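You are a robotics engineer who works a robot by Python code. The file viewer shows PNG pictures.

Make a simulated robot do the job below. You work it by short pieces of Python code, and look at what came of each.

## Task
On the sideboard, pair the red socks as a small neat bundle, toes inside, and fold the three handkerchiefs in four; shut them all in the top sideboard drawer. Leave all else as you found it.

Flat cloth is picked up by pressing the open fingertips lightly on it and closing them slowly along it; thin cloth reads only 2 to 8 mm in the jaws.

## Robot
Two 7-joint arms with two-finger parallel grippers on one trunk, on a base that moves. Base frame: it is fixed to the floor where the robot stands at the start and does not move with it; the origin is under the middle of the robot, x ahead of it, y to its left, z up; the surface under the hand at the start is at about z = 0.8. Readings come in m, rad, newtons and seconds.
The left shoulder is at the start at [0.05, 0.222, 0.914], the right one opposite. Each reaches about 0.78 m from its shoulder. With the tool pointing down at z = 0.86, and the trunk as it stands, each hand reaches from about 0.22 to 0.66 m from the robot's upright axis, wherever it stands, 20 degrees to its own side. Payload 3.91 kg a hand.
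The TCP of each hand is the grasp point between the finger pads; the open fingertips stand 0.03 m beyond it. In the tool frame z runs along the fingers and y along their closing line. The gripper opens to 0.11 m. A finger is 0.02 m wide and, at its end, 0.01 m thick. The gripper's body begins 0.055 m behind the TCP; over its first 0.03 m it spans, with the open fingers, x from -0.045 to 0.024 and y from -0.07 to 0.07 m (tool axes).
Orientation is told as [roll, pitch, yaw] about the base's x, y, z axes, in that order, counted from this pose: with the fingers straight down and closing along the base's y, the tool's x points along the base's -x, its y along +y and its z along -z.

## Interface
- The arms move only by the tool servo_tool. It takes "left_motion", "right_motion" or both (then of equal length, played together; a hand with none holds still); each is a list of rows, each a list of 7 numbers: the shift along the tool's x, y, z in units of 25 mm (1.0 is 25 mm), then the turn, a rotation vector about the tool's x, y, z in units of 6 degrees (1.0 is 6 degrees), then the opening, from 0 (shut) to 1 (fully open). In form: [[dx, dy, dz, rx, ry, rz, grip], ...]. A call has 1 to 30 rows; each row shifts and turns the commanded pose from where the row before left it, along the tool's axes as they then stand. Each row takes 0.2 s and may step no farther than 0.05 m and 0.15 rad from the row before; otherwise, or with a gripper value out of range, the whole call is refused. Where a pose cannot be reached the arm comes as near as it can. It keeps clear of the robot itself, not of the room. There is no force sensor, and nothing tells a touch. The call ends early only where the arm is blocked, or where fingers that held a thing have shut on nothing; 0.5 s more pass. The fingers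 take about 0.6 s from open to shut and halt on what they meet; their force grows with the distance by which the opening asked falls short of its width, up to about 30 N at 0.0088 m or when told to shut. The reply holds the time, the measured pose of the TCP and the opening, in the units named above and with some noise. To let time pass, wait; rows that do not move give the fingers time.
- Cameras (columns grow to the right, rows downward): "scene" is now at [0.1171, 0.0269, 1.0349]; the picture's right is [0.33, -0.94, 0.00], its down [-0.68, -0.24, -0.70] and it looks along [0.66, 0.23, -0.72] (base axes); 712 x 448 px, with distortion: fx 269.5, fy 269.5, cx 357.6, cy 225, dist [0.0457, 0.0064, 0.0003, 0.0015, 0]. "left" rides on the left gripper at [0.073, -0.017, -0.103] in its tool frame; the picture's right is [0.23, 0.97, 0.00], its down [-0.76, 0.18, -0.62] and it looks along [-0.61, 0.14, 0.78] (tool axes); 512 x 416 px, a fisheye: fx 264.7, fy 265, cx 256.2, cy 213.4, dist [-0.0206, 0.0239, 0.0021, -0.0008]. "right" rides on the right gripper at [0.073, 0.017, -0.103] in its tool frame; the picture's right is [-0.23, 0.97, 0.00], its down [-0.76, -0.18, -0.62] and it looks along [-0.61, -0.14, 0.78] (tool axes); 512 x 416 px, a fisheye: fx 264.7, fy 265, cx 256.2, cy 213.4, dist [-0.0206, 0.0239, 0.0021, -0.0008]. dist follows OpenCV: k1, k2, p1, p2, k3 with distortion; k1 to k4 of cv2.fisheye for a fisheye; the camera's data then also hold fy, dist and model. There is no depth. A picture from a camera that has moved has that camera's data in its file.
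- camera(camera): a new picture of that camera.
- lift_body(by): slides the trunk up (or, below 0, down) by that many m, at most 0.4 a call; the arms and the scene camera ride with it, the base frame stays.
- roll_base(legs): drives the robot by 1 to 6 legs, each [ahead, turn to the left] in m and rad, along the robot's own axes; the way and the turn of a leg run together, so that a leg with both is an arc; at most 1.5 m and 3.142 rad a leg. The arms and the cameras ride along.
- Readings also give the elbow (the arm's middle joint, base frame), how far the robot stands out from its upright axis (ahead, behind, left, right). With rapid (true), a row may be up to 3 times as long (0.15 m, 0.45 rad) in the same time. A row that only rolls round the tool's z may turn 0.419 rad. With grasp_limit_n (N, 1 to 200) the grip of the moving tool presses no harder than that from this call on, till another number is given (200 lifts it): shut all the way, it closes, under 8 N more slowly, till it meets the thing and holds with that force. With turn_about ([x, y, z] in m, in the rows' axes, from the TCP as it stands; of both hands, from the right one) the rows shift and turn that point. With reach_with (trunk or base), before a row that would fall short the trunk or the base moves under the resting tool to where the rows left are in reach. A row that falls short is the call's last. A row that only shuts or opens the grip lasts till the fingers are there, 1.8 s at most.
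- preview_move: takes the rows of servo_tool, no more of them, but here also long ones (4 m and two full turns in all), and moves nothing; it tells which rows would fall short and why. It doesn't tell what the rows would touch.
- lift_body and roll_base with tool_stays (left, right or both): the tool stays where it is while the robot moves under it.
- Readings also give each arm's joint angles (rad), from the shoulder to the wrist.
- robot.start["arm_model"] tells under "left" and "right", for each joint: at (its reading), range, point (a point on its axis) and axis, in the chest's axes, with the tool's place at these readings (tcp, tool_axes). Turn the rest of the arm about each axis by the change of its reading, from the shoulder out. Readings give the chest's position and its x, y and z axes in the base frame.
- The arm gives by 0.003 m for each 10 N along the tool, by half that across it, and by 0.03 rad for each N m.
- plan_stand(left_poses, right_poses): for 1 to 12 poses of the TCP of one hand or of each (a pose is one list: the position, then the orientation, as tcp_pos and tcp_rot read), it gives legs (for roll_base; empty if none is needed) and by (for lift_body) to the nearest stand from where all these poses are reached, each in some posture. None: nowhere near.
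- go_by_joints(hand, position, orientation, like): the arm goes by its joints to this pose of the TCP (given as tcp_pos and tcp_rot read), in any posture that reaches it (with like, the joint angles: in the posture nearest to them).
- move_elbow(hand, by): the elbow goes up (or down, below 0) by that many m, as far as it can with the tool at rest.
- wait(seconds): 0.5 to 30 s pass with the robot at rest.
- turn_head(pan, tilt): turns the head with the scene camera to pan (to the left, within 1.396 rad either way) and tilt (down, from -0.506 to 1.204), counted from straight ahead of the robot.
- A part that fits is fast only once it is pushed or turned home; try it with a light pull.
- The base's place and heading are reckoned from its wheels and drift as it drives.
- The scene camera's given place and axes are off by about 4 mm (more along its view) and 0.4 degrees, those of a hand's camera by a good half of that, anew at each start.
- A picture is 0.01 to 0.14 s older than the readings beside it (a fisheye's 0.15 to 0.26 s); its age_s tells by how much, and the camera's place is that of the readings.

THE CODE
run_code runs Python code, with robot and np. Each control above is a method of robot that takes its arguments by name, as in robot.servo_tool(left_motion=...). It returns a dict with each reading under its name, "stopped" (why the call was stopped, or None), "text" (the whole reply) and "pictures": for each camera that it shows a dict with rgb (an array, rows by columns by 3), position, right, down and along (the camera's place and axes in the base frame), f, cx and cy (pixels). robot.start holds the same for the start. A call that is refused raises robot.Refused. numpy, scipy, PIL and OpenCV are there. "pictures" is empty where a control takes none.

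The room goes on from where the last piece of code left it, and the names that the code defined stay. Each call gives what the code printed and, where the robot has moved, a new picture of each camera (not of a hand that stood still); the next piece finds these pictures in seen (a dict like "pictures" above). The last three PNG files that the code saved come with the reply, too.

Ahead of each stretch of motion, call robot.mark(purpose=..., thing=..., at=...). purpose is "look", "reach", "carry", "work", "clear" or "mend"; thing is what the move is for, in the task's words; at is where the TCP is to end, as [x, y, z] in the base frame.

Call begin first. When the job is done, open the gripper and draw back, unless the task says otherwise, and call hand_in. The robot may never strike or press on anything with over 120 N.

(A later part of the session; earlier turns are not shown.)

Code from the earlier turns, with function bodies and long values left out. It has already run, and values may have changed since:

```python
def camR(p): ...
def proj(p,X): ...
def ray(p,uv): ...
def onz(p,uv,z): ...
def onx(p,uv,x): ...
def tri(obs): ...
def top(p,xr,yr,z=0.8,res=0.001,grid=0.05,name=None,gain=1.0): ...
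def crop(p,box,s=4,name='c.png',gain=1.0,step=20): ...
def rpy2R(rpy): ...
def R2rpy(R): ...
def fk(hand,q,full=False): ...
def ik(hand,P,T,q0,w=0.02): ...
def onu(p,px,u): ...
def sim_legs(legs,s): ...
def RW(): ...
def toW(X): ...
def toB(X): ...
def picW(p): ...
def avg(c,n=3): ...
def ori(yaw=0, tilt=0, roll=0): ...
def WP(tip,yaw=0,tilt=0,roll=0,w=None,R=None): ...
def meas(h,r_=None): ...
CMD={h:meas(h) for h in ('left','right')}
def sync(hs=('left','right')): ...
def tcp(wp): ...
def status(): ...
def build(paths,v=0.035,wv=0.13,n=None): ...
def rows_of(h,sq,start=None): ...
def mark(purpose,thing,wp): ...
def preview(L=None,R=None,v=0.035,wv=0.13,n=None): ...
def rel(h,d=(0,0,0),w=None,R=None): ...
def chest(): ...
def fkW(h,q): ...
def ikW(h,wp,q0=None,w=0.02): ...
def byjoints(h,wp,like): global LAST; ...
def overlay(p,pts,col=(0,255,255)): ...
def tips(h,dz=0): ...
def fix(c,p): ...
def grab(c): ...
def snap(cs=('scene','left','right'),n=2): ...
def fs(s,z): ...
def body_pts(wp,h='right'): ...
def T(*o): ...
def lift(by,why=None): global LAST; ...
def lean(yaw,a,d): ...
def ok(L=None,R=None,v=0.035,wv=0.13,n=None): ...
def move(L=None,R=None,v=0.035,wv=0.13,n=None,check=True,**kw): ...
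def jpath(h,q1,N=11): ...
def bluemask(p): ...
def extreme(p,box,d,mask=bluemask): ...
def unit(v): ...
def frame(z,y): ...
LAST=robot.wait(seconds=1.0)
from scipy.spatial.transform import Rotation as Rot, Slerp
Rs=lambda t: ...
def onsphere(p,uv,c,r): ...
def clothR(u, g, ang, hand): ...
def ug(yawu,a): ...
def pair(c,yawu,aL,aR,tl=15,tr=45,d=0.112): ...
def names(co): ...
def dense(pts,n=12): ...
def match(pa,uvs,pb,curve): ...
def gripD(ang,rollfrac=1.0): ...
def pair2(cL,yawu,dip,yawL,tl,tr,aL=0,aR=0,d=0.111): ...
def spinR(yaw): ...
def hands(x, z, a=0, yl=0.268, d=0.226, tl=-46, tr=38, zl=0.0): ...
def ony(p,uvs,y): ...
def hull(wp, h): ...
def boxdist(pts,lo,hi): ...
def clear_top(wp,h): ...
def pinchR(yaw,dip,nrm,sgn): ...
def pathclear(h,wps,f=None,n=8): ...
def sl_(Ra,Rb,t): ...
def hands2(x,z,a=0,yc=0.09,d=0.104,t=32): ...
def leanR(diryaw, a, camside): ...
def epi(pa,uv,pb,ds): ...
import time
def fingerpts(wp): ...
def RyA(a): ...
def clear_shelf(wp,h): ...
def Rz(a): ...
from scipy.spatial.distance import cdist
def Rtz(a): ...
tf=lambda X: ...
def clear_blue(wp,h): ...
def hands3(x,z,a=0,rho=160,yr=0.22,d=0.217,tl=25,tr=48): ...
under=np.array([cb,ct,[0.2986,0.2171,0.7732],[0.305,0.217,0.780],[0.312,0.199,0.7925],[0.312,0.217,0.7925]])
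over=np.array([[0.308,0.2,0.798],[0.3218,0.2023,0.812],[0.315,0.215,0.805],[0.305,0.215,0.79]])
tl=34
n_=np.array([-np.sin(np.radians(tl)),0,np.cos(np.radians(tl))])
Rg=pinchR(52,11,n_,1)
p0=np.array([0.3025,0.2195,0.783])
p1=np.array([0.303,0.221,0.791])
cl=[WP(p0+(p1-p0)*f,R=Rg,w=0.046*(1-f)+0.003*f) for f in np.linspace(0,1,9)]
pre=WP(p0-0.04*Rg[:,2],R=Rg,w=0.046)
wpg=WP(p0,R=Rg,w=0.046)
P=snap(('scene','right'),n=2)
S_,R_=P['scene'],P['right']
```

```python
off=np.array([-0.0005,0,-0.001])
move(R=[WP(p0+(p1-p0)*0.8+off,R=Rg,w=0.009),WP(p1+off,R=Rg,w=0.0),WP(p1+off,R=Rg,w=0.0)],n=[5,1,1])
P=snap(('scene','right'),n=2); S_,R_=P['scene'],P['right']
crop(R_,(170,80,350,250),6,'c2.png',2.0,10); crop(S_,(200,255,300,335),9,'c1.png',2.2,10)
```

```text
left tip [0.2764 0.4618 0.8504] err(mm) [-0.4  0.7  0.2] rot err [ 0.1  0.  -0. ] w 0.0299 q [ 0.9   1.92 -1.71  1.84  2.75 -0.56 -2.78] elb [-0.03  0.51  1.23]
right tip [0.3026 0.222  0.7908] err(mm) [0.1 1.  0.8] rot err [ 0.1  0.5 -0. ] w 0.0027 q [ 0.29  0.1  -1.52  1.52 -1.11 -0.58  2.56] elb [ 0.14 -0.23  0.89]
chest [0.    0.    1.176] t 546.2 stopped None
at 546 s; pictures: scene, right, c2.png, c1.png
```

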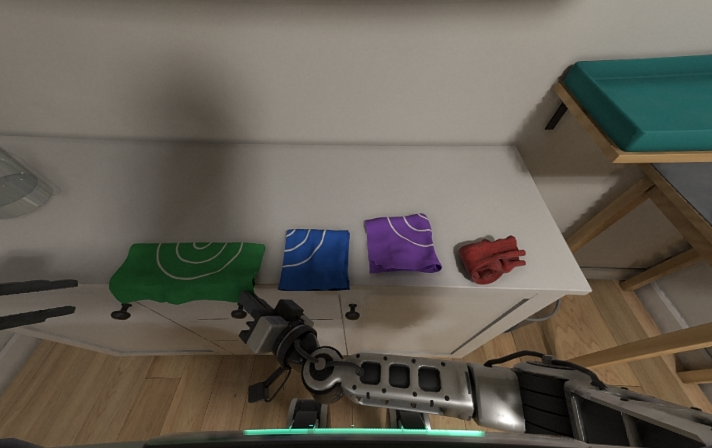

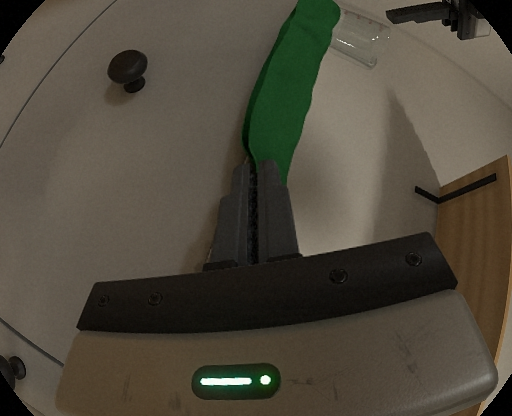

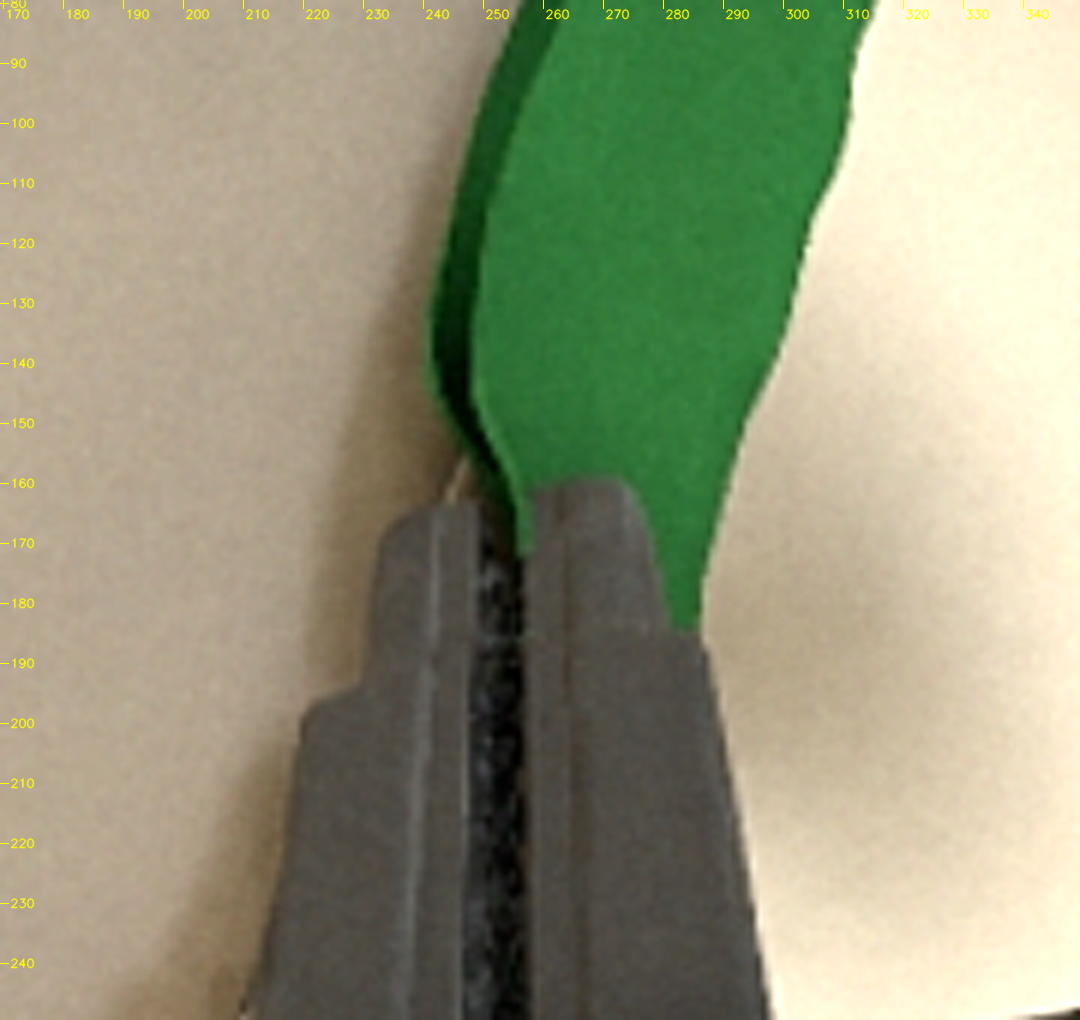

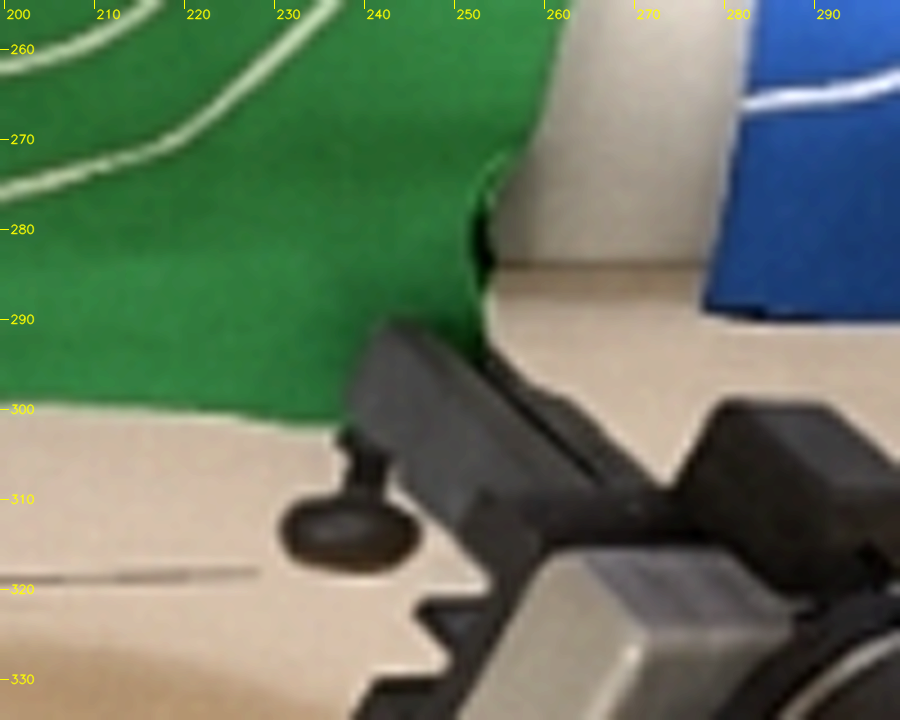

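```python
def Rx(a): return Rot.from_euler('x',np.radians(a)).as_matrix()
Rh=Rx(20)@ori(150,0); Rp=Rx(-28)@Rg
Rs_=[WP((0.318,0.245,0.845),R=Rp,w=0),WP((0.37,0.265,0.95),R=sl_(Rp,Rh,0.4),w=0),WP((0.40,0.235,1.04),R=sl_(Rp,Rh,0.75),w=0),WP((0.41,0.175,1.10),R=Rh,w=0)]
RL0=CMD['left']['R']; RL1=ori(-85,48)
Ls=[WP((0.30,0.47,0.90),R=sl_(RL0,RL1,0.2),w=0.04),WP((0.34,0.47,0.97),R=sl_(RL0,RL1,0.45),w=0.05),WP((0.38,0.43,1.04),R=sl_(RL0,RL1,0.75),w=0.05),WP((0.40,0.365,1.085),R=RL1,w=0.05)]
print(pathclear('left',Ls),pathclear('right',Rs_),pathclear('right',Rs_,clear_blue),pathclear('right',Rs_,clear_shelf))
qL=np.array(LAST['left_joint angles']); qR=np.array(LAST['right_joint angles'])
for a,b in zip(Ls,Rs_):
    qL,e1,_=ikW('left',a,qL); qR,e2,_=ikW('right',b,qR); print(qL.round(2),qR.round(2),round(e1,4),round(e2,4),b['R'][:,2].round(2))
print(ok(L=Ls,R=Rs_,v=0.028,wv=0.14))
```

```text
[0.0665, 0.0991, 0.1628, 0.2343] [0.0026, 0.0464, 0.1536, 0.2401] [-0.0061, 0.0375, 0.1477, 0.2266] [0.4241, 0.2417, 0.0898, 0.058]
[ 0.82  1.91 -1.44  1.75  2.6  -0.82 -2.45] [ 0.59 -0.09 -1.58  1.69 -0.25 -1.16  1.75] 0.0 0.0 [ 0.6   0.59 -0.53]
[ 0.84  1.79 -1.13  1.59  2.45 -1.19 -2.07] [ 1.2  -0.04 -1.52  1.66  0.75 -0.9   0.66] 0.0 0.0 [ 0.26  0.73 -0.64]
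[ 1.04  1.56 -0.95  1.46  2.31 -1.55 -1.64] [ 1.42 -0.12 -1.24  1.38  1.39 -1.28 -0.59] 0.0 0.0 [ 0.02  0.56 -0.83]
[ 1.18  1.39 -0.91  1.47  2.31 -1.66 -1.3 ] [ 1.63 -0.12 -1.18  1.26  1.56 -1.61 -1.2 ] 0.0 0.0 [ 0.    0.34 -0.94]
True
at 546 s; pictures: scene
```

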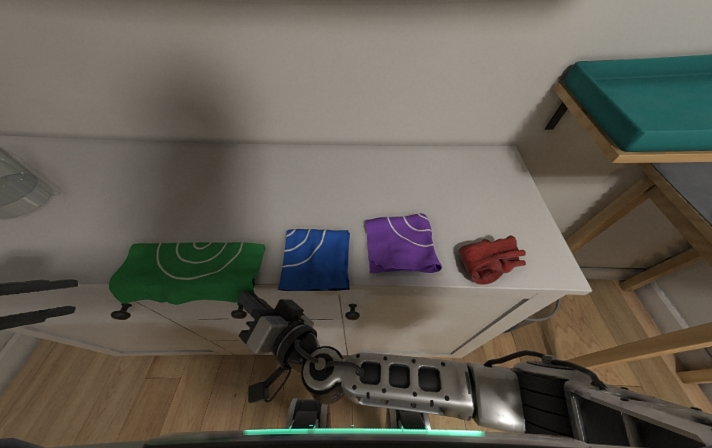

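```python
Rq=Rx(-22)@Rg
best=None
for dx,dy,dz,rx in ((-0.004,0.006,0.03,-18),(-0.002,0.01,0.035,-22),(0,0.012,0.035,-15),(-0.006,0.008,0.035,-25)):
    w0=WP(p1+np.array([dx,dy,dz]),R=Rx(rx)@Rg,w=0); w1=WP((0.335,0.25,0.865),R=Rx(-32)@Rg,w=0)
    print(dx,dy,dz,rx,pathclear('right',[w0,w1],clear_blue),pathclear('right',[w0,w1]))
```

```text
-0.004 0.006 0.03 -18 [0.0015, 0.0243] [0.0066, 0.0242]
-0.002 0.01 0.035 -22 [0.0003, 0.0278] [0.0063, 0.0259]
0 0.012 0.035 -15 [-0.0006, 0.0215] [0.006, 0.0243]
-0.006 0.008 0.035 -25 [0.0018, 0.0336] [0.0068, 0.0286]
at 546 s; pictures: none, as the robot has not moved
```

```python
w0=WP(p1+np.array([-0.002,0.006,0.03]),R=Rz(-14)@Rx(-18)@Rg,w=0); w1=WP((0.335,0.25,0.868),R=Rz(-6)@Rx(-32)@Rg,w=0)
Rs_=[w0,w1,WP((0.38,0.265,0.96),R=sl_(w1['R'],Rh,0.4),w=0),WP((0.40,0.235,1.04),R=sl_(w1['R'],Rh,0.75),w=0),WP((0.41,0.175,1.10),R=Rh,w=0)]
Ls=[WP((0.28,0.466,0.87),R=sl_(RL0,RL1,0.08),w=0.035)]+Ls
cbl=pathclear('right',Rs_,clear_blue); print(cbl,pathclear('right',Rs_))
if min(cbl)>0.005 and ok(L=Ls,R=Rs_,v=0.028,wv=0.14):
    mark('work','green handkerchief',Rs_[-1])
    move(L=Ls,R=Rs_,v=0.028,wv=0.14)
    time.sleep(1.5)
    P=snap(n=2); S_,L_,R_=P['scene'],P['left'],P['right']
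    crop(S_,(60,40,330,280),4,'c1.png',1.8,20); crop(L_,(130,0,400,260),4,'c2.png',2.0,20); crop(R_,(100,60,400,300),3,'c3.png',1.8,20)
```

```text
[0.0095, 0.0358, 0.0624, 0.1573, 0.2265] [0.0066, 0.0237, 0.0682, 0.1621, 0.24]
left tip [0.3995 0.3654 1.0856] err(mm) [-0.5  0.4  0.6] rot err [ 0.2 -0.1 -0.2] w 0.0509 q [ 1.14  1.39 -0.87  1.48  2.3  -1.67 -1.3 ] elb [0.11 0.51 1.16]
right tip [0.4118 0.1752 1.1002] err(mm) [1.8 0.2 0.2] rot err [-0.   0.6 -0.4] w 0.0025 q [ 1.69 -0.1  -1.26  1.25  1.66 -1.55 -1.21] elb [ 0.34 -0.17  1.22]
chest [0.    0.    1.176] t 552.3 stopped None
at 555 s; pictures: scene, right, left, c1.png, c2.png, c3.png
```

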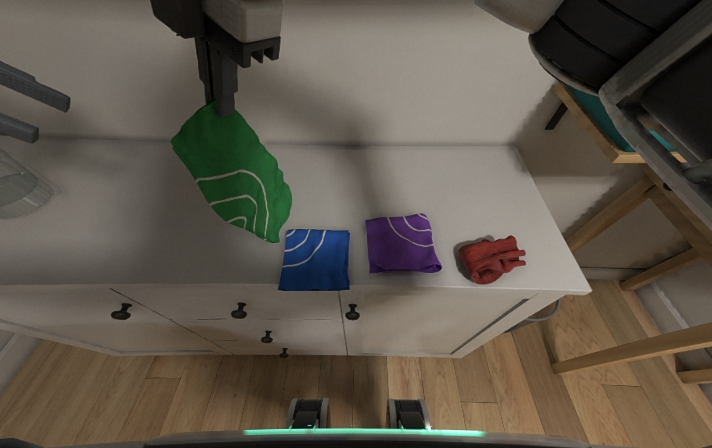

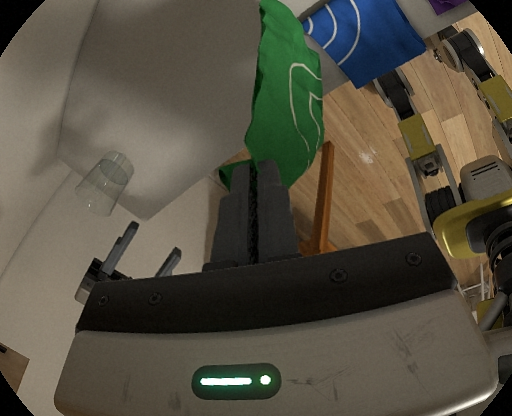

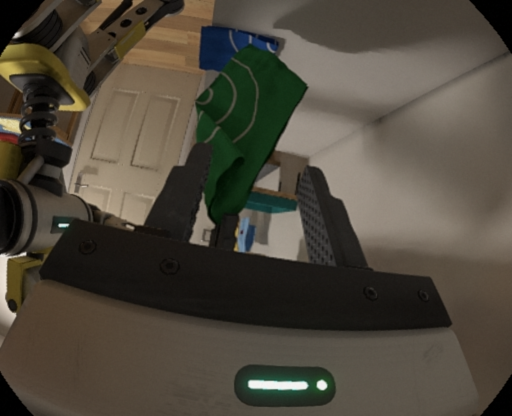

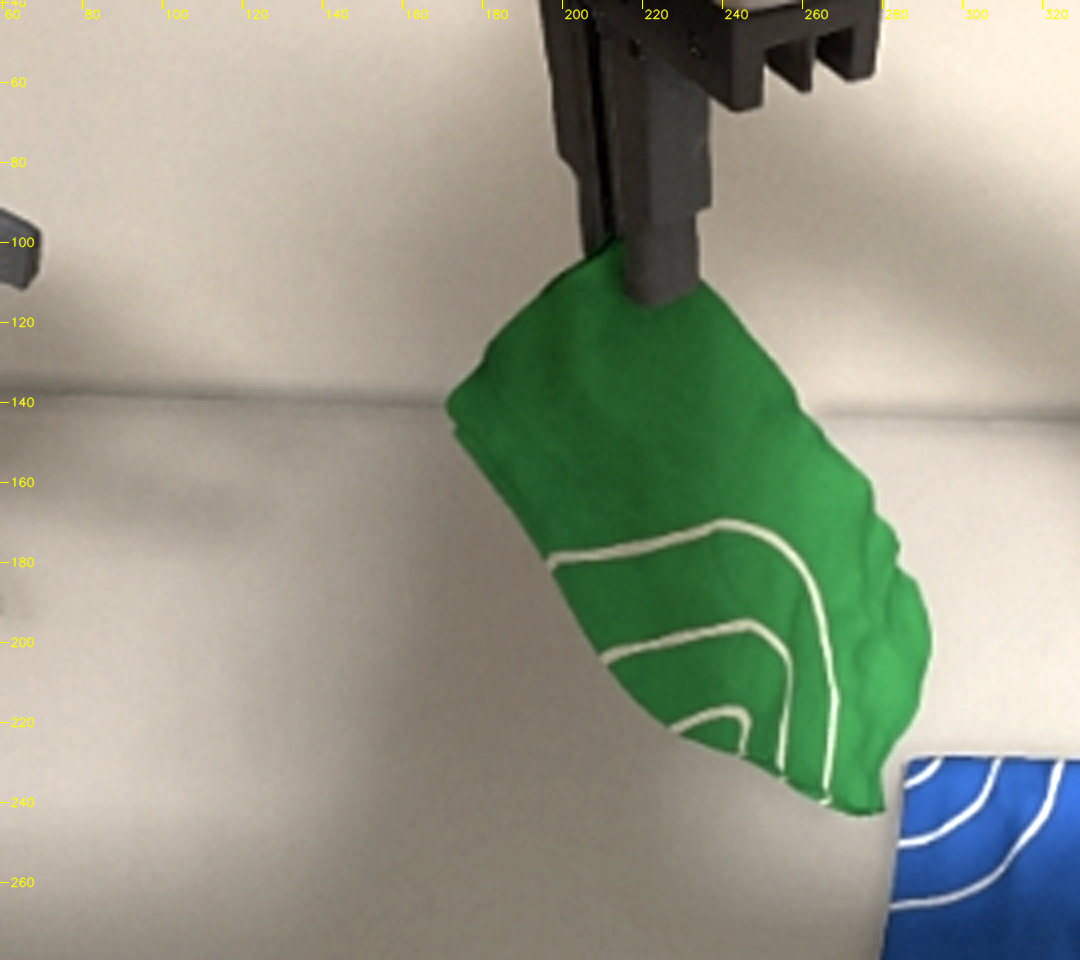

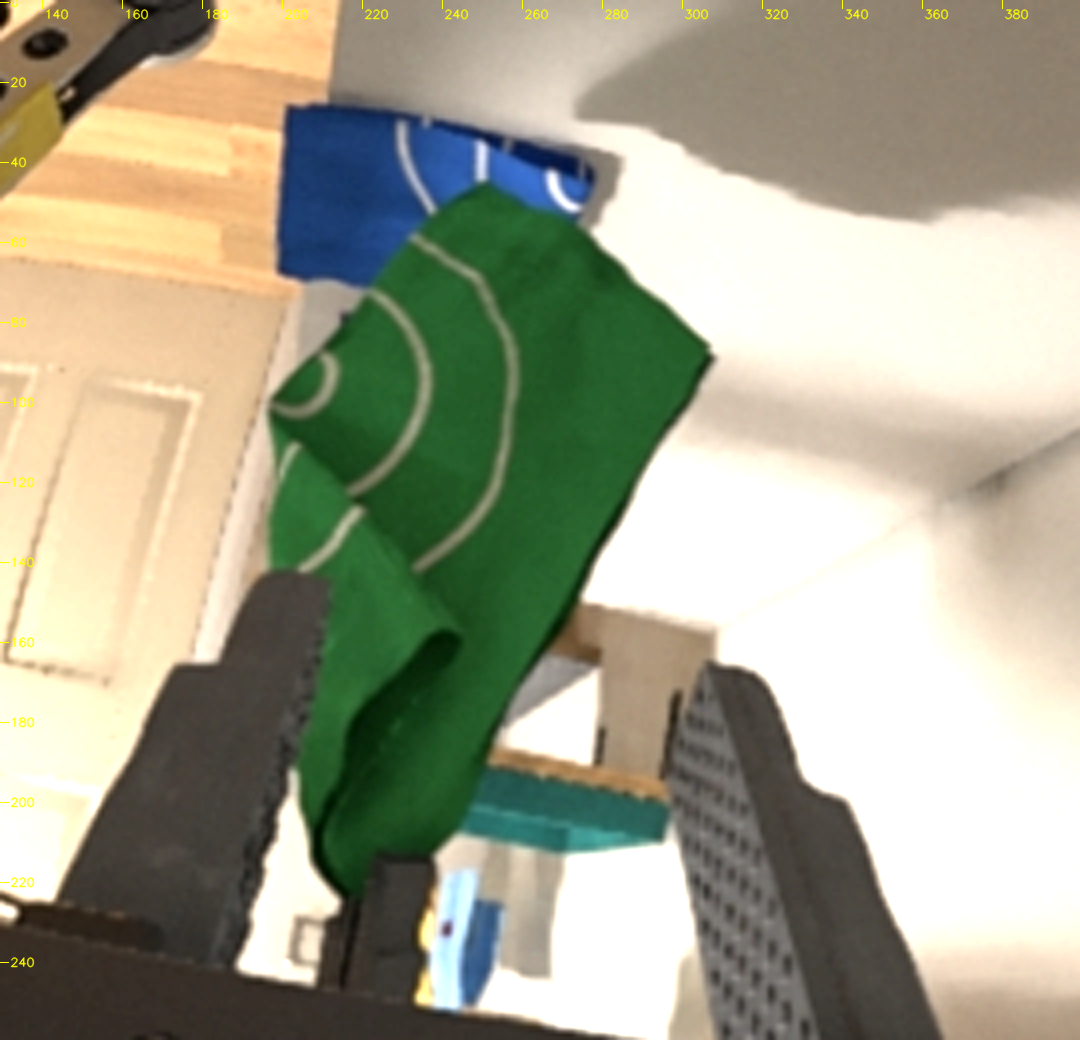

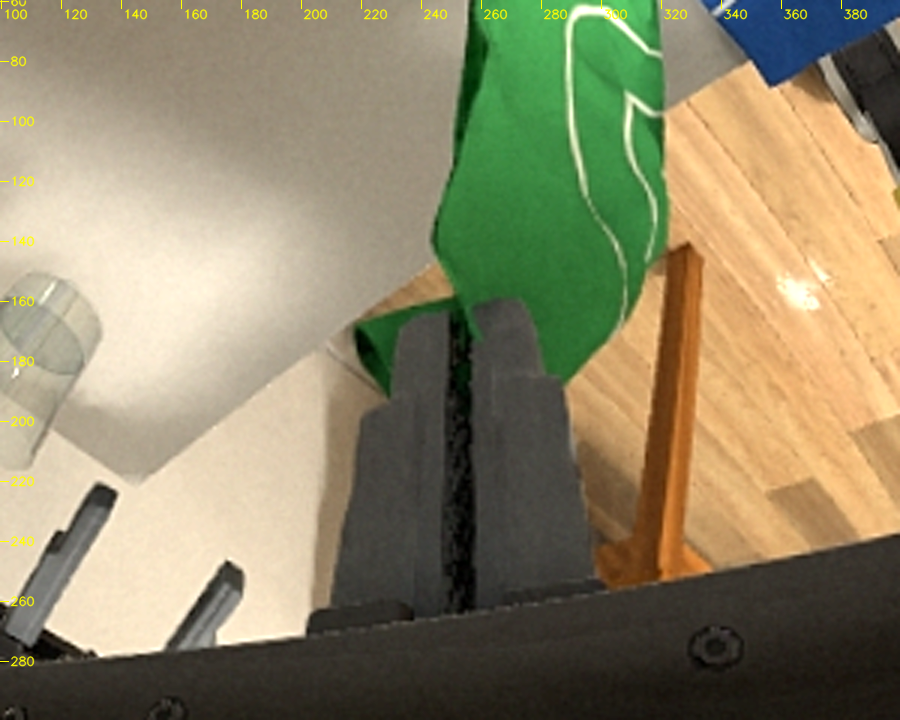

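```python
P=snap(n=3); S_,L_,R_=P['scene'],P['left'],P['right']
crop(S_,(150,85,260,200),8,'c1.png',2.0,10); crop(L_,(185,100,285,230),7,'c2.png',2.6,10)
E=T((S_,(172.5,147)),(L_,(244,158)),(R_,(218,168)))
r3=T((S_,(196.5,181)),(L_,(219.5,127))); r2=T((S_,(210,205)),(L_,(203.5,111)))
cf=np.array([(244,158),(237,158),(227,168),(217,179),(216,192),(210,205),(208,213),(216,223)],float)
for r in match(S_,[(171,141),(176,134),(181,127),(190,117),(200,107)],L_,cf): print([(x[0].round(4),x[1].round(1),round(x[2],4)) for x in r])
```

```text
[0.4073 0.2528 1.0471] [0.003  0.0024 0.0032]
[0.3779 0.231  1.0133] [0. 0.]
[0.3548 0.2149 0.9907] [0.0004 0.0004]
[(array([0.3889, 0.2375, 1.07  ]), array([219.5, 176.2]), np.float64(0.0001))]
[(array([0.389 , 0.2259, 1.0803]), array([216.4, 186.6]), np.float64(0.0009))]
[(array([0.3883, 0.2142, 1.0906]), array([213.5, 197.4]), np.float64(0.0001))]
[(array([0.3865, 0.196 , 1.105 ]), array([208.7, 210.3]), np.float64(0.0002))]
[(array([0.3931, 0.1833, 1.1132]), array([212., 218.]), np.float64(0.0006))]
at 555 s; pictures: c1.png, c2.png
```

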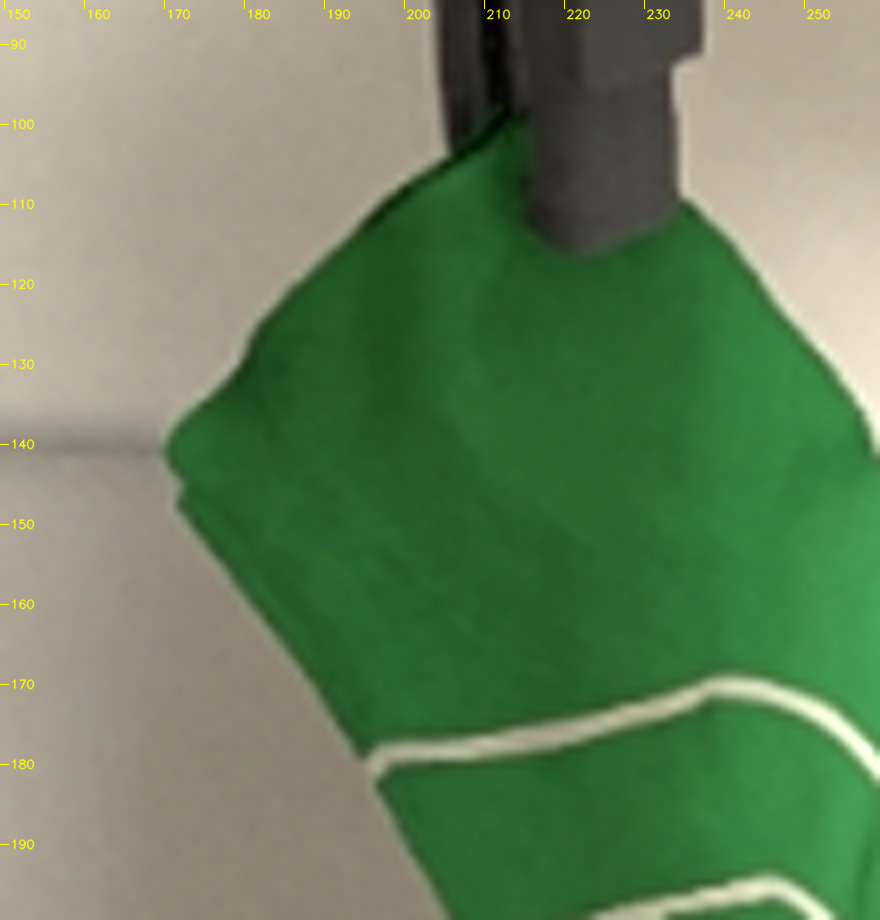

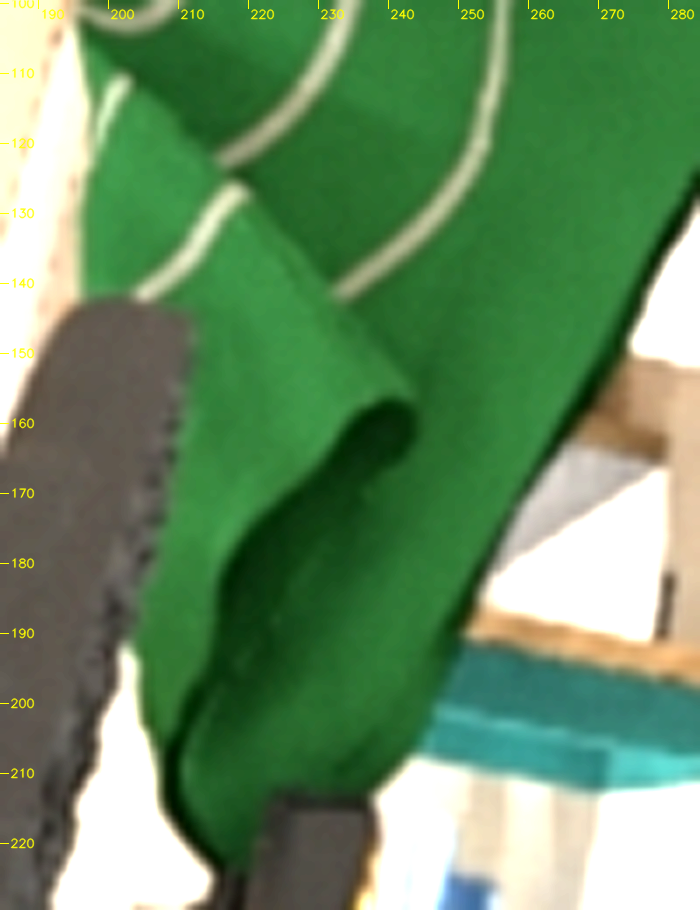

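```python
Rh2=Rz(18)@Rx(19)@ori(174,0)
tip0=meas('right')['tip']
apx=tip0+Rz(42)@(E-tip0); dF=Rz(42)@unit(r3-E); sF=Rz(42)@unit(np.array([0.3889,0.230,1.077])-E); sF=unit(sF-(sF@dF)*dF)
Rg=clothR(sF,dF,26,'left'); print(apx.round(3),Rg.round(2))
pre=WP(apx-0.04*Rg[:,2],R=Rg,w=0.05); hr=[WP((0.41,0.175,1.10),R=Rh2,w=0)]
print(pathclear('right',hr,clear_shelf),ikW('left',pre)[0].round(2),ikW('right',hr[0])[0].round(2),cdist(hull(pre,'left'),hull(hr[0],'right')).min())
if ok(L=[pre],R=hr,v=0.02,wv=0.1):
    mark('reach','green handkerchief',pre)
    move(L=[pre],R=hr,v=0.02,wv=0.1)
    time.sleep(1.6)
    P=snap(n=3); S_,L_,R_=P['scene'],P['left'],P['right']
    crop(S_,(120,85,280,230),6,'c1.png',2.0,10); crop(L_,(170,60,350,240),6,'c2.png',2.4,10)
```

```text
[0.357 0.23  1.047] [[-0.1   0.99 -0.11]
 [ 0.3  -0.08 -0.95]
 [-0.95 -0.13 -0.29]]
[0.0331] [ 0.88  1.39 -0.95  1.64  2.73 -1.48 -1.46] [ 1.67 -0.15 -1.22  1.12  1.7  -1.63 -2.01] 0.08778963030141027
left tip [0.36   0.2677 1.059 ] err(mm) [-1.1 -0.1  0.3] rot err [ 0.2 -0.2  0.1] w 0.0509 q [ 0.86  1.39 -0.92  1.65  2.72 -1.48 -1.46] elb [0.1  0.51 1.14]
right tip [0.4119 0.1753 1.0996] err(mm) [ 1.9  0.3 -0.4] rot err [ 0.1  0.2 -0.2] w 0.0025 q [ 1.68 -0.16 -1.23  1.11  1.71 -1.62 -2.01] elb [ 0.34 -0.15  1.21]
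chest [0.    0.    1.175] t 557.3 stopped None
at 558 s; pictures: scene, right, left, c1.png, c2.png
```

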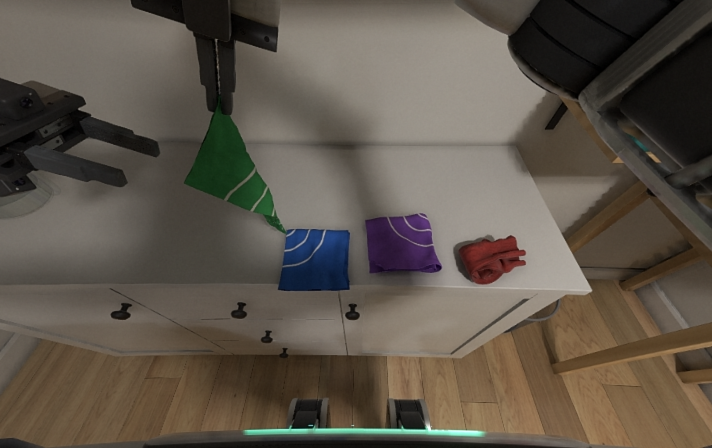

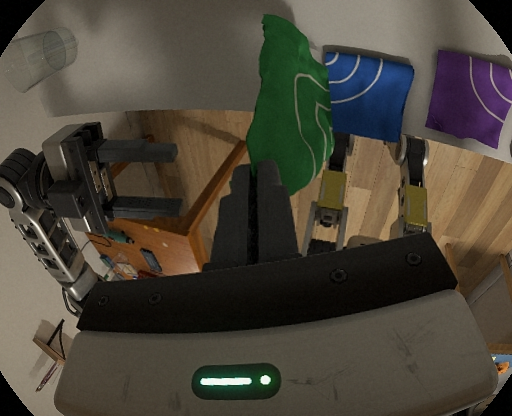

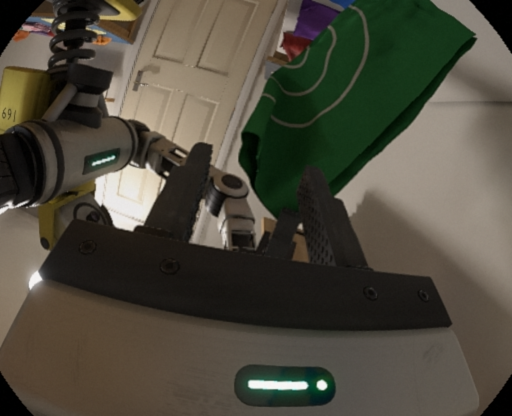

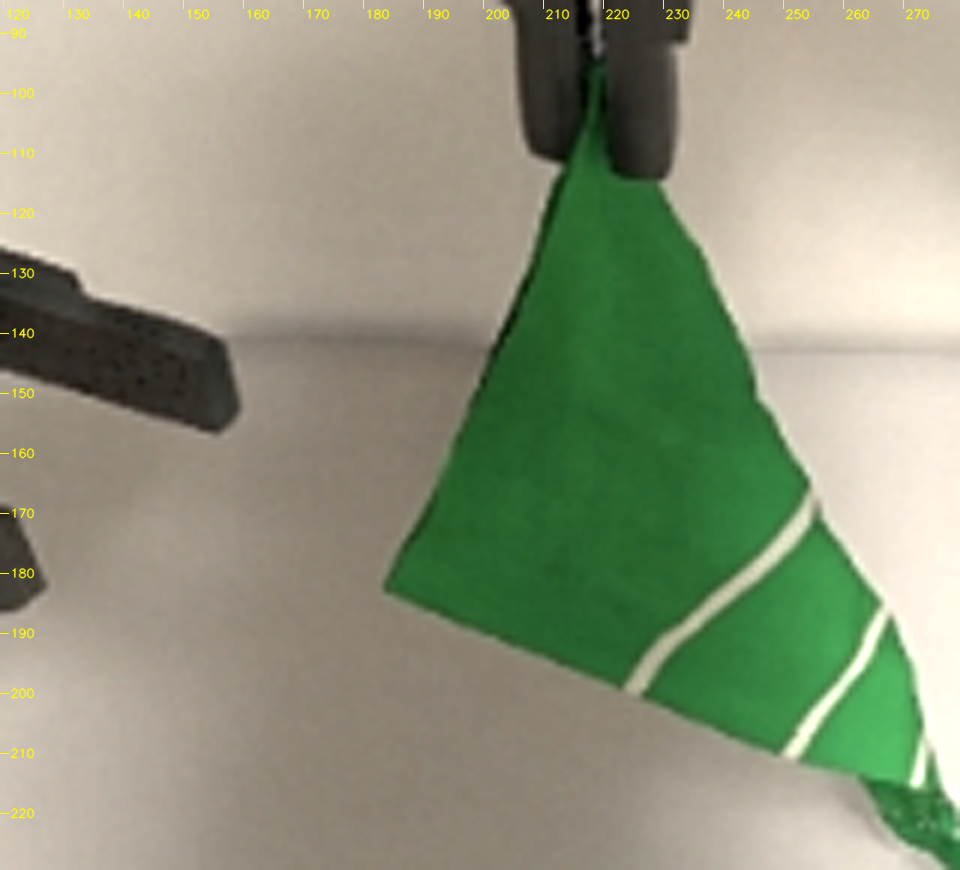

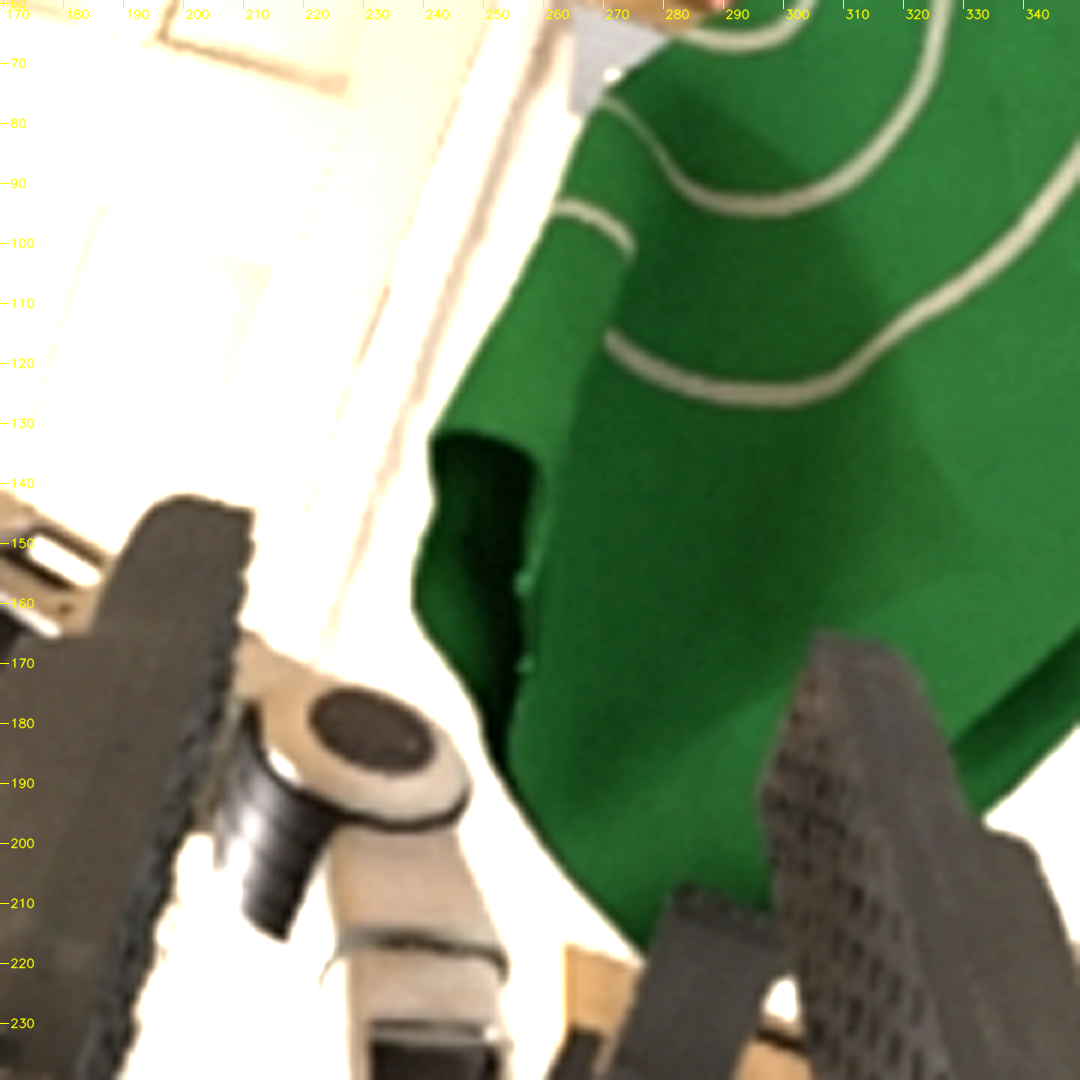

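```python
apx=T((S_,(183.5,183)),(L_,(247,131.5))); r3=T((S_,(224.5,200)),(L_,(265,93.5)))
cf=np.array([(241,133),(241,145),(238.5,158),(243,168),(249,178),(252,187),(258,197),(268,210)],float)
rr=match(S_,[(188,174),(194,163),(200,149),(207,130)],L_,cf)
for r in rr: print([(x[0].round(4),x[1].round(1),round(x[2],4)) for x in r])
dF=unit(r3-apx); sF=rr[2][0][0]+np.array([0.004,0,0])-apx; sF=unit(sF-(sF@dF)*dF); print(dF.round(2),sF.round(2))
Rg2=clothR(sF,dF,30,'left'); tp=apx+0.024*Rg2[:,2]+0.001*Rg2[:,1]; print(Rg2.round(2),tp.round(3))
g1=WP(tp-0.035*Rg2[:,2],R=Rg2,w=0.05); g2=WP(tp,R=Rg2,w=0.05)
print(ikW('left',g2)[0].round(2),cdist(hull(g2,'left'),hull(CMD['right'],'right')).min(),ok(L=[g1,g2],v=0.015,wv=0.1))
```

```text
[0.3471 0.2209 1.0426] [0.0015 0.0015]
[0.3499 0.1863 1.008 ] [0.0008 0.0008]
[(array([0.3472, 0.2087, 1.0558]), array([241., 144.]), np.float64(0.0007))]
[(array([0.35  , 0.1954, 1.0706]), array([239.6, 160.5]), np.float64(0.0001))]
[(array([0.3604, 0.1868, 1.0821]), array([247. , 174.7]), np.float64(0.0004))]
[(array([0.3735, 0.1762, 1.0979]), array([255., 192.]), np.float64(0.0005))]
[ 0.06 -0.71 -0.71] [ 0.32 -0.66  0.68]
[[-0.25  0.95  0.21]
 [ 0.22  0.26 -0.94]
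 [-0.94 -0.19 -0.27]] [0.353 0.199 1.036]
[ 1.64  1.59 -1.92  2.09  2.83 -0.82 -1.45] 0.06895498523160601 True
at 558 s; pictures: scene
```

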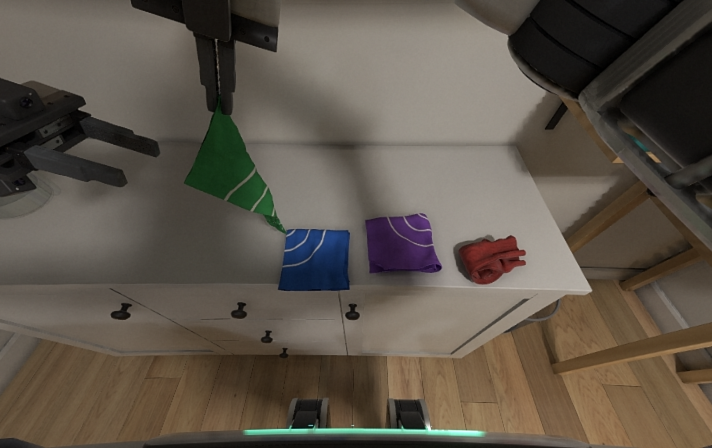

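```python
sF2=unit(np.array([0.14,-0.68,0.72])); sF2=unit(sF2-(sF2@dF)*dF)
Rg2=clothR(sF2,dF,28,'left'); tp=apx+0.024*Rg2[:,2]+0.004*Rg2[:,1]; print(Rg2.round(2),tp.round(3))
g1=WP(tp-0.035*Rg2[:,2],R=Rg2,w=0.05); g2=WP(tp,R=Rg2,w=0.05)
if ok(L=[g1,g2],v=0.015,wv=0.1):
    mark('reach','green handkerchief',g2)
    move(L=[g1,g2],v=0.017,wv=0.1,quiet=True)
    Pb=snap(('left',),n=1)
    move(L=[WP(tp,R=Rg2,w=0.0)])
    P=snap(n=1); S_,L_,R_=P['scene'],P['left'],P['right']
    crop(S_,(120,85,280,230),6,'c1.png',2.0,10); crop(L_,(170,60,350,240),5,'c2.png',2.4,10); crop(Pb['left'],(170,60,350,240),5,'c3.png',2.4,10)
    print(np.linalg.norm(meas('left')['tip']-meas('right')['tip']))
```

```text
[[-0.1   0.99  0.12]
 [ 0.28  0.14 -0.95]
 [-0.95 -0.06 -0.29]] [0.354 0.199 1.035]
left tip [0.3531 0.1987 1.0361] err(mm) [-0.8 -0.   0.7] rot err [-0.  -0.   0.1] w 0.0094 q [ 0.73  1.52 -0.96  2.02  2.78 -0.94 -1.54] elb [0.07 0.52 1.16]
right tip [0.4123 0.1751 1.0996] err(mm) [ 2.3  0.1 -0.4] rot err [ 0.1  0.2 -0.4] w 0.0025 q [ 1.68 -0.15 -1.23  1.11  1.71 -1.62 -2.01] elb [ 0.34 -0.15  1.21]
chest [0.    0.    1.175] t 560.8 stopped None
0.08996252751105446
at 561 s; pictures: scene, left, c1.png, c2.png, c3.png
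```

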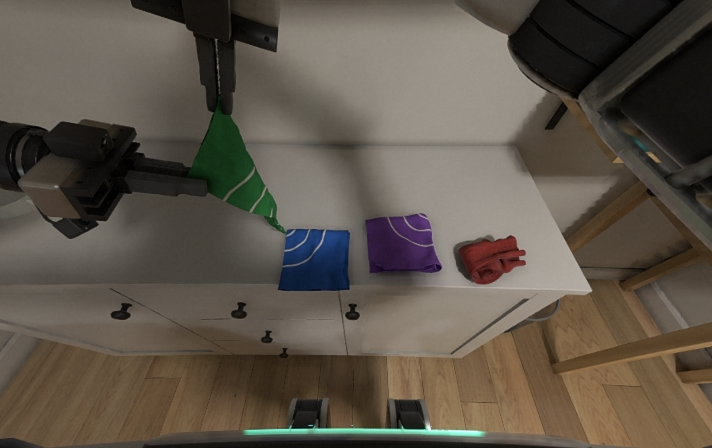

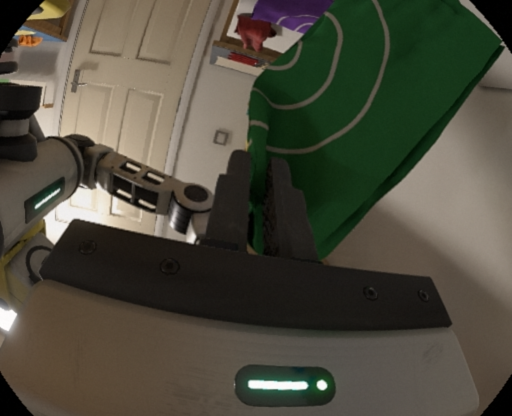

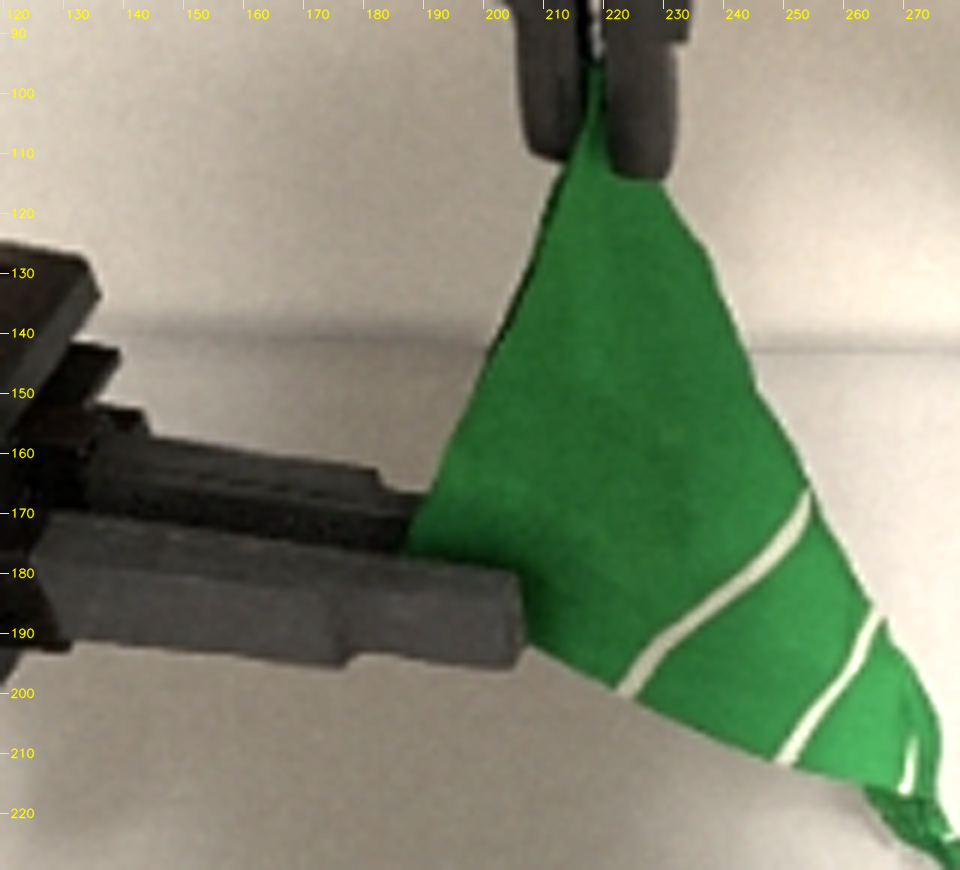

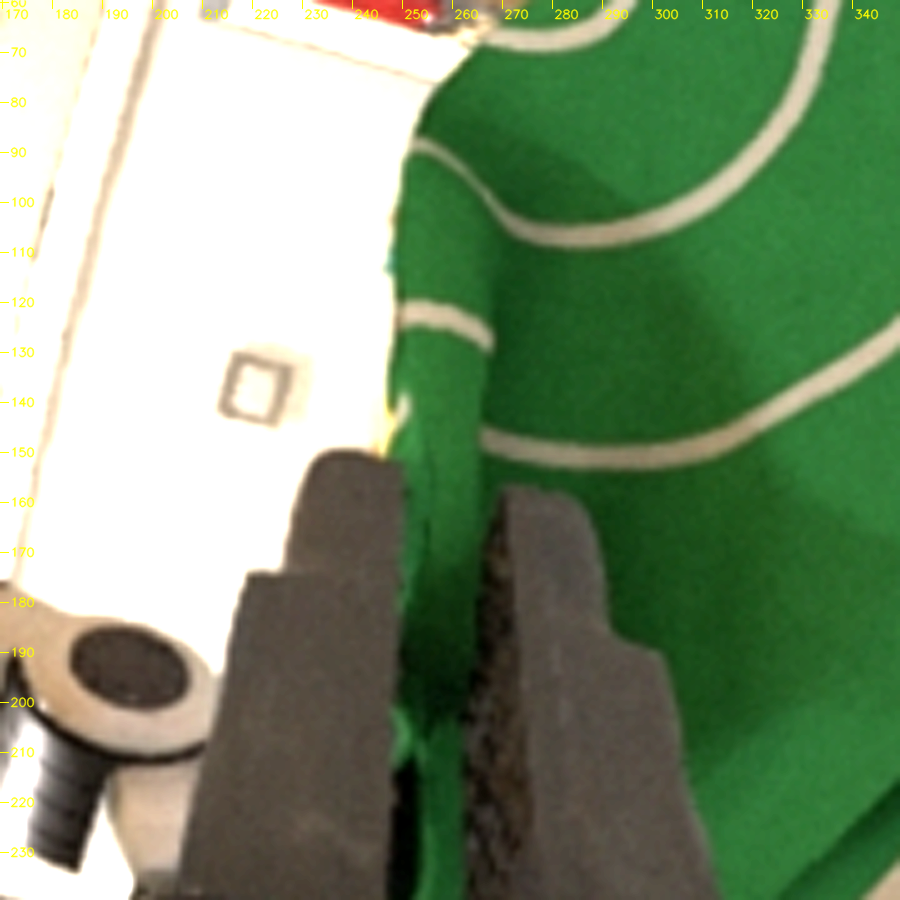

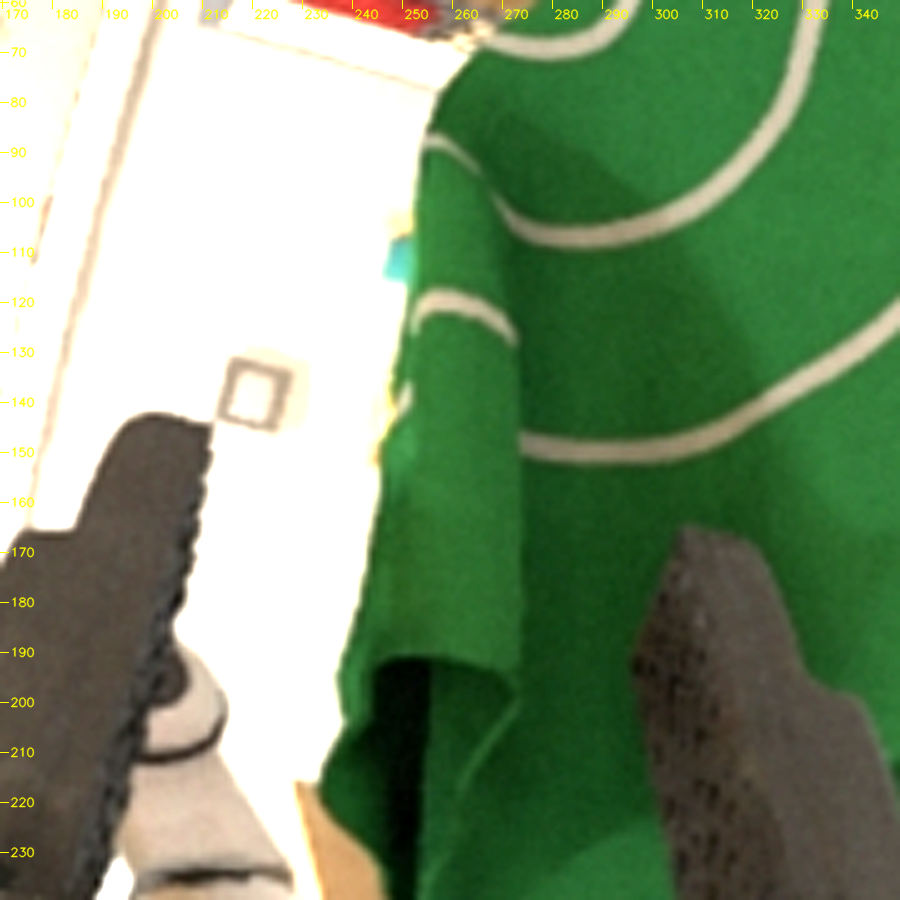

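```python
def hands4(x,z,a=0,yc=0.265,d=0.100,tl=30,tr=38):
    return WP((x,yc+d/2,z),R=RyA(a)@ori(-90,tl),w=0), WP((x,yc-d/2,z),R=RyA(a)@ori(90,tr),w=0)
s1=hands4(0.345,1.08,10,yc=0.25,d=0.097); s2=hands4(0.275,1.07,4)
mid=[WP((0.345,0.25,1.058),R=sl_(CMD['left']['R'],s1[0]['R'],0.5),w=0),WP((0.385,0.182,1.09),R=sl_(CMD['right']['R'],s1[1]['R'],0.5),w=0)]
rest=[hands4(0.275,1.0),hands4(0.29,0.955,-2),hands4(0.36,0.895,-4),hands4(0.497,0.888,3),hands4(0.435,0.915,10),hands4(0.372,0.89,22),hands4(0.32,0.817,33)]
allp=[mid,s1,s2]+rest
qL=np.array(LAST['left_joint angles']); qR=np.array(LAST['right_joint angles'])
for a,b in allp:
    qL,e1,_=ikW('left',a,qL); qR,e2,_=ikW('right',b,qR); print(qL.round(2),qR.round(2),round(e1,4),round(e2,4),np.linalg.norm(a['tip']-b['tip']).round(3),round(cdist(hull(a,'left'),hull(b,'right')).min(),3),round(clear_blue(b,'right'),3))
if ok(L=[x[0] for x in allp],R=[x[1] for x in allp],v=0.05,wv=0.15):
    mark('work','green handkerchief',s2[1])
    move(L=[x[0] for x in allp[:3]],R=[x[1] for x in allp[:3]],v=0.025,wv=0.13)
    time.sleep(1.0)
    P=snap(n=1); S_,L_,R_=P['scene'],P['left'],P['right']
    crop(S_,(0,140,300,360),4,'c1.png',1.8,20); crop(L_,(130,0,400,260),3,'c2.png',2.0,20); crop(R_,(130,0,400,260),3,'c3.png',1.8,20)
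```

```text
[ 0.85  1.61 -0.8   2.05  2.43 -1.15 -1.26] [ 1.55  0.01 -1.21  1.48  1.63 -1.39 -1.03] 0.0 0.0 0.085 0.066 0.263
[ 1.    1.55 -0.67  2.05  2.1  -1.47 -1.08] [ 1.41  0.   -1.18  1.8   1.23 -1.36  0.12] 0.0 0.0 0.097 0.08 0.254
[ 1.04  1.84 -0.81  2.17  2.28 -1.44 -1.21] [ 1.38 -0.08 -1.2   1.91  1.21 -1.39  0.33] 0.0 0.0 0.1 0.083 0.249
[ 0.93  1.81 -0.97  2.18  2.18 -1.29 -1.28] [ 1.23 -0.03 -1.32  1.9   1.13 -1.27  0.29] 0.0 0.0 0.1 0.083 0.181
[ 0.87  1.7  -1.03  2.11  2.08 -1.24 -1.28] [ 1.15  0.01 -1.38  1.83  1.11 -1.18  0.2 ] 0.0 0.0 0.1 0.083 0.136
[ 0.88  1.37 -1.08  1.8   1.93 -1.3  -1.28] [ 1.08  0.02 -1.38  1.53  1.22 -1.06 -0.13] 0.0 0.0 0.1 0.083 0.082
[ 1.07  0.98 -1.11  1.27  1.81 -1.38 -1.44] [ 1.15 -0.13 -1.26  0.95  1.37 -1.02 -0.65] 0.0 0.0 0.1 0.083 0.087
[ 0.98  1.29 -1.09  1.7   1.87 -1.18 -1.37] [ 1.12 -0.   -1.32  1.42  1.08 -1.04 -0.28] 0.0 0.0 0.1 0.083 0.098
[ 0.85  1.6  -1.25  2.03  1.91 -0.71 -1.54] [ 0.98  0.04 -1.44  1.72  0.62 -1.09 -0.03] 0.0 0.0 0.1 0.083 0.076
[ 0.81  1.66 -1.65  2.08  2.23 -0.19 -2.19] [ 0.76  0.04 -1.63  1.75  0.11 -1.05  0.12] 0.0001 0.0 0.1 0.083 0.029
left tip [0.2742 0.3148 1.0708] err(mm) [-0.8 -0.2  0.8] rot err [ 0.1 -0.1  0.2] w 0.0094 q [ 1.03  1.84 -0.8   2.18  2.29 -1.43 -1.21] elb [-0.01  0.51  1.22]
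right tip [0.2776 0.2148 1.0708] err(mm) [ 2.6 -0.2  0.8] rot err [ 0.1  0.3 -0.4] w 0.0025 q [ 1.52 -0.03 -1.31  1.9   1.31 -1.24  0.38] elb [ 0.35 -0.19  1.17]
chest [ 0.    -0.     1.175] t 564.7 stopped None
at 566 s; pictures: scene, right, left, c1.png, c2.png, c3.png
```

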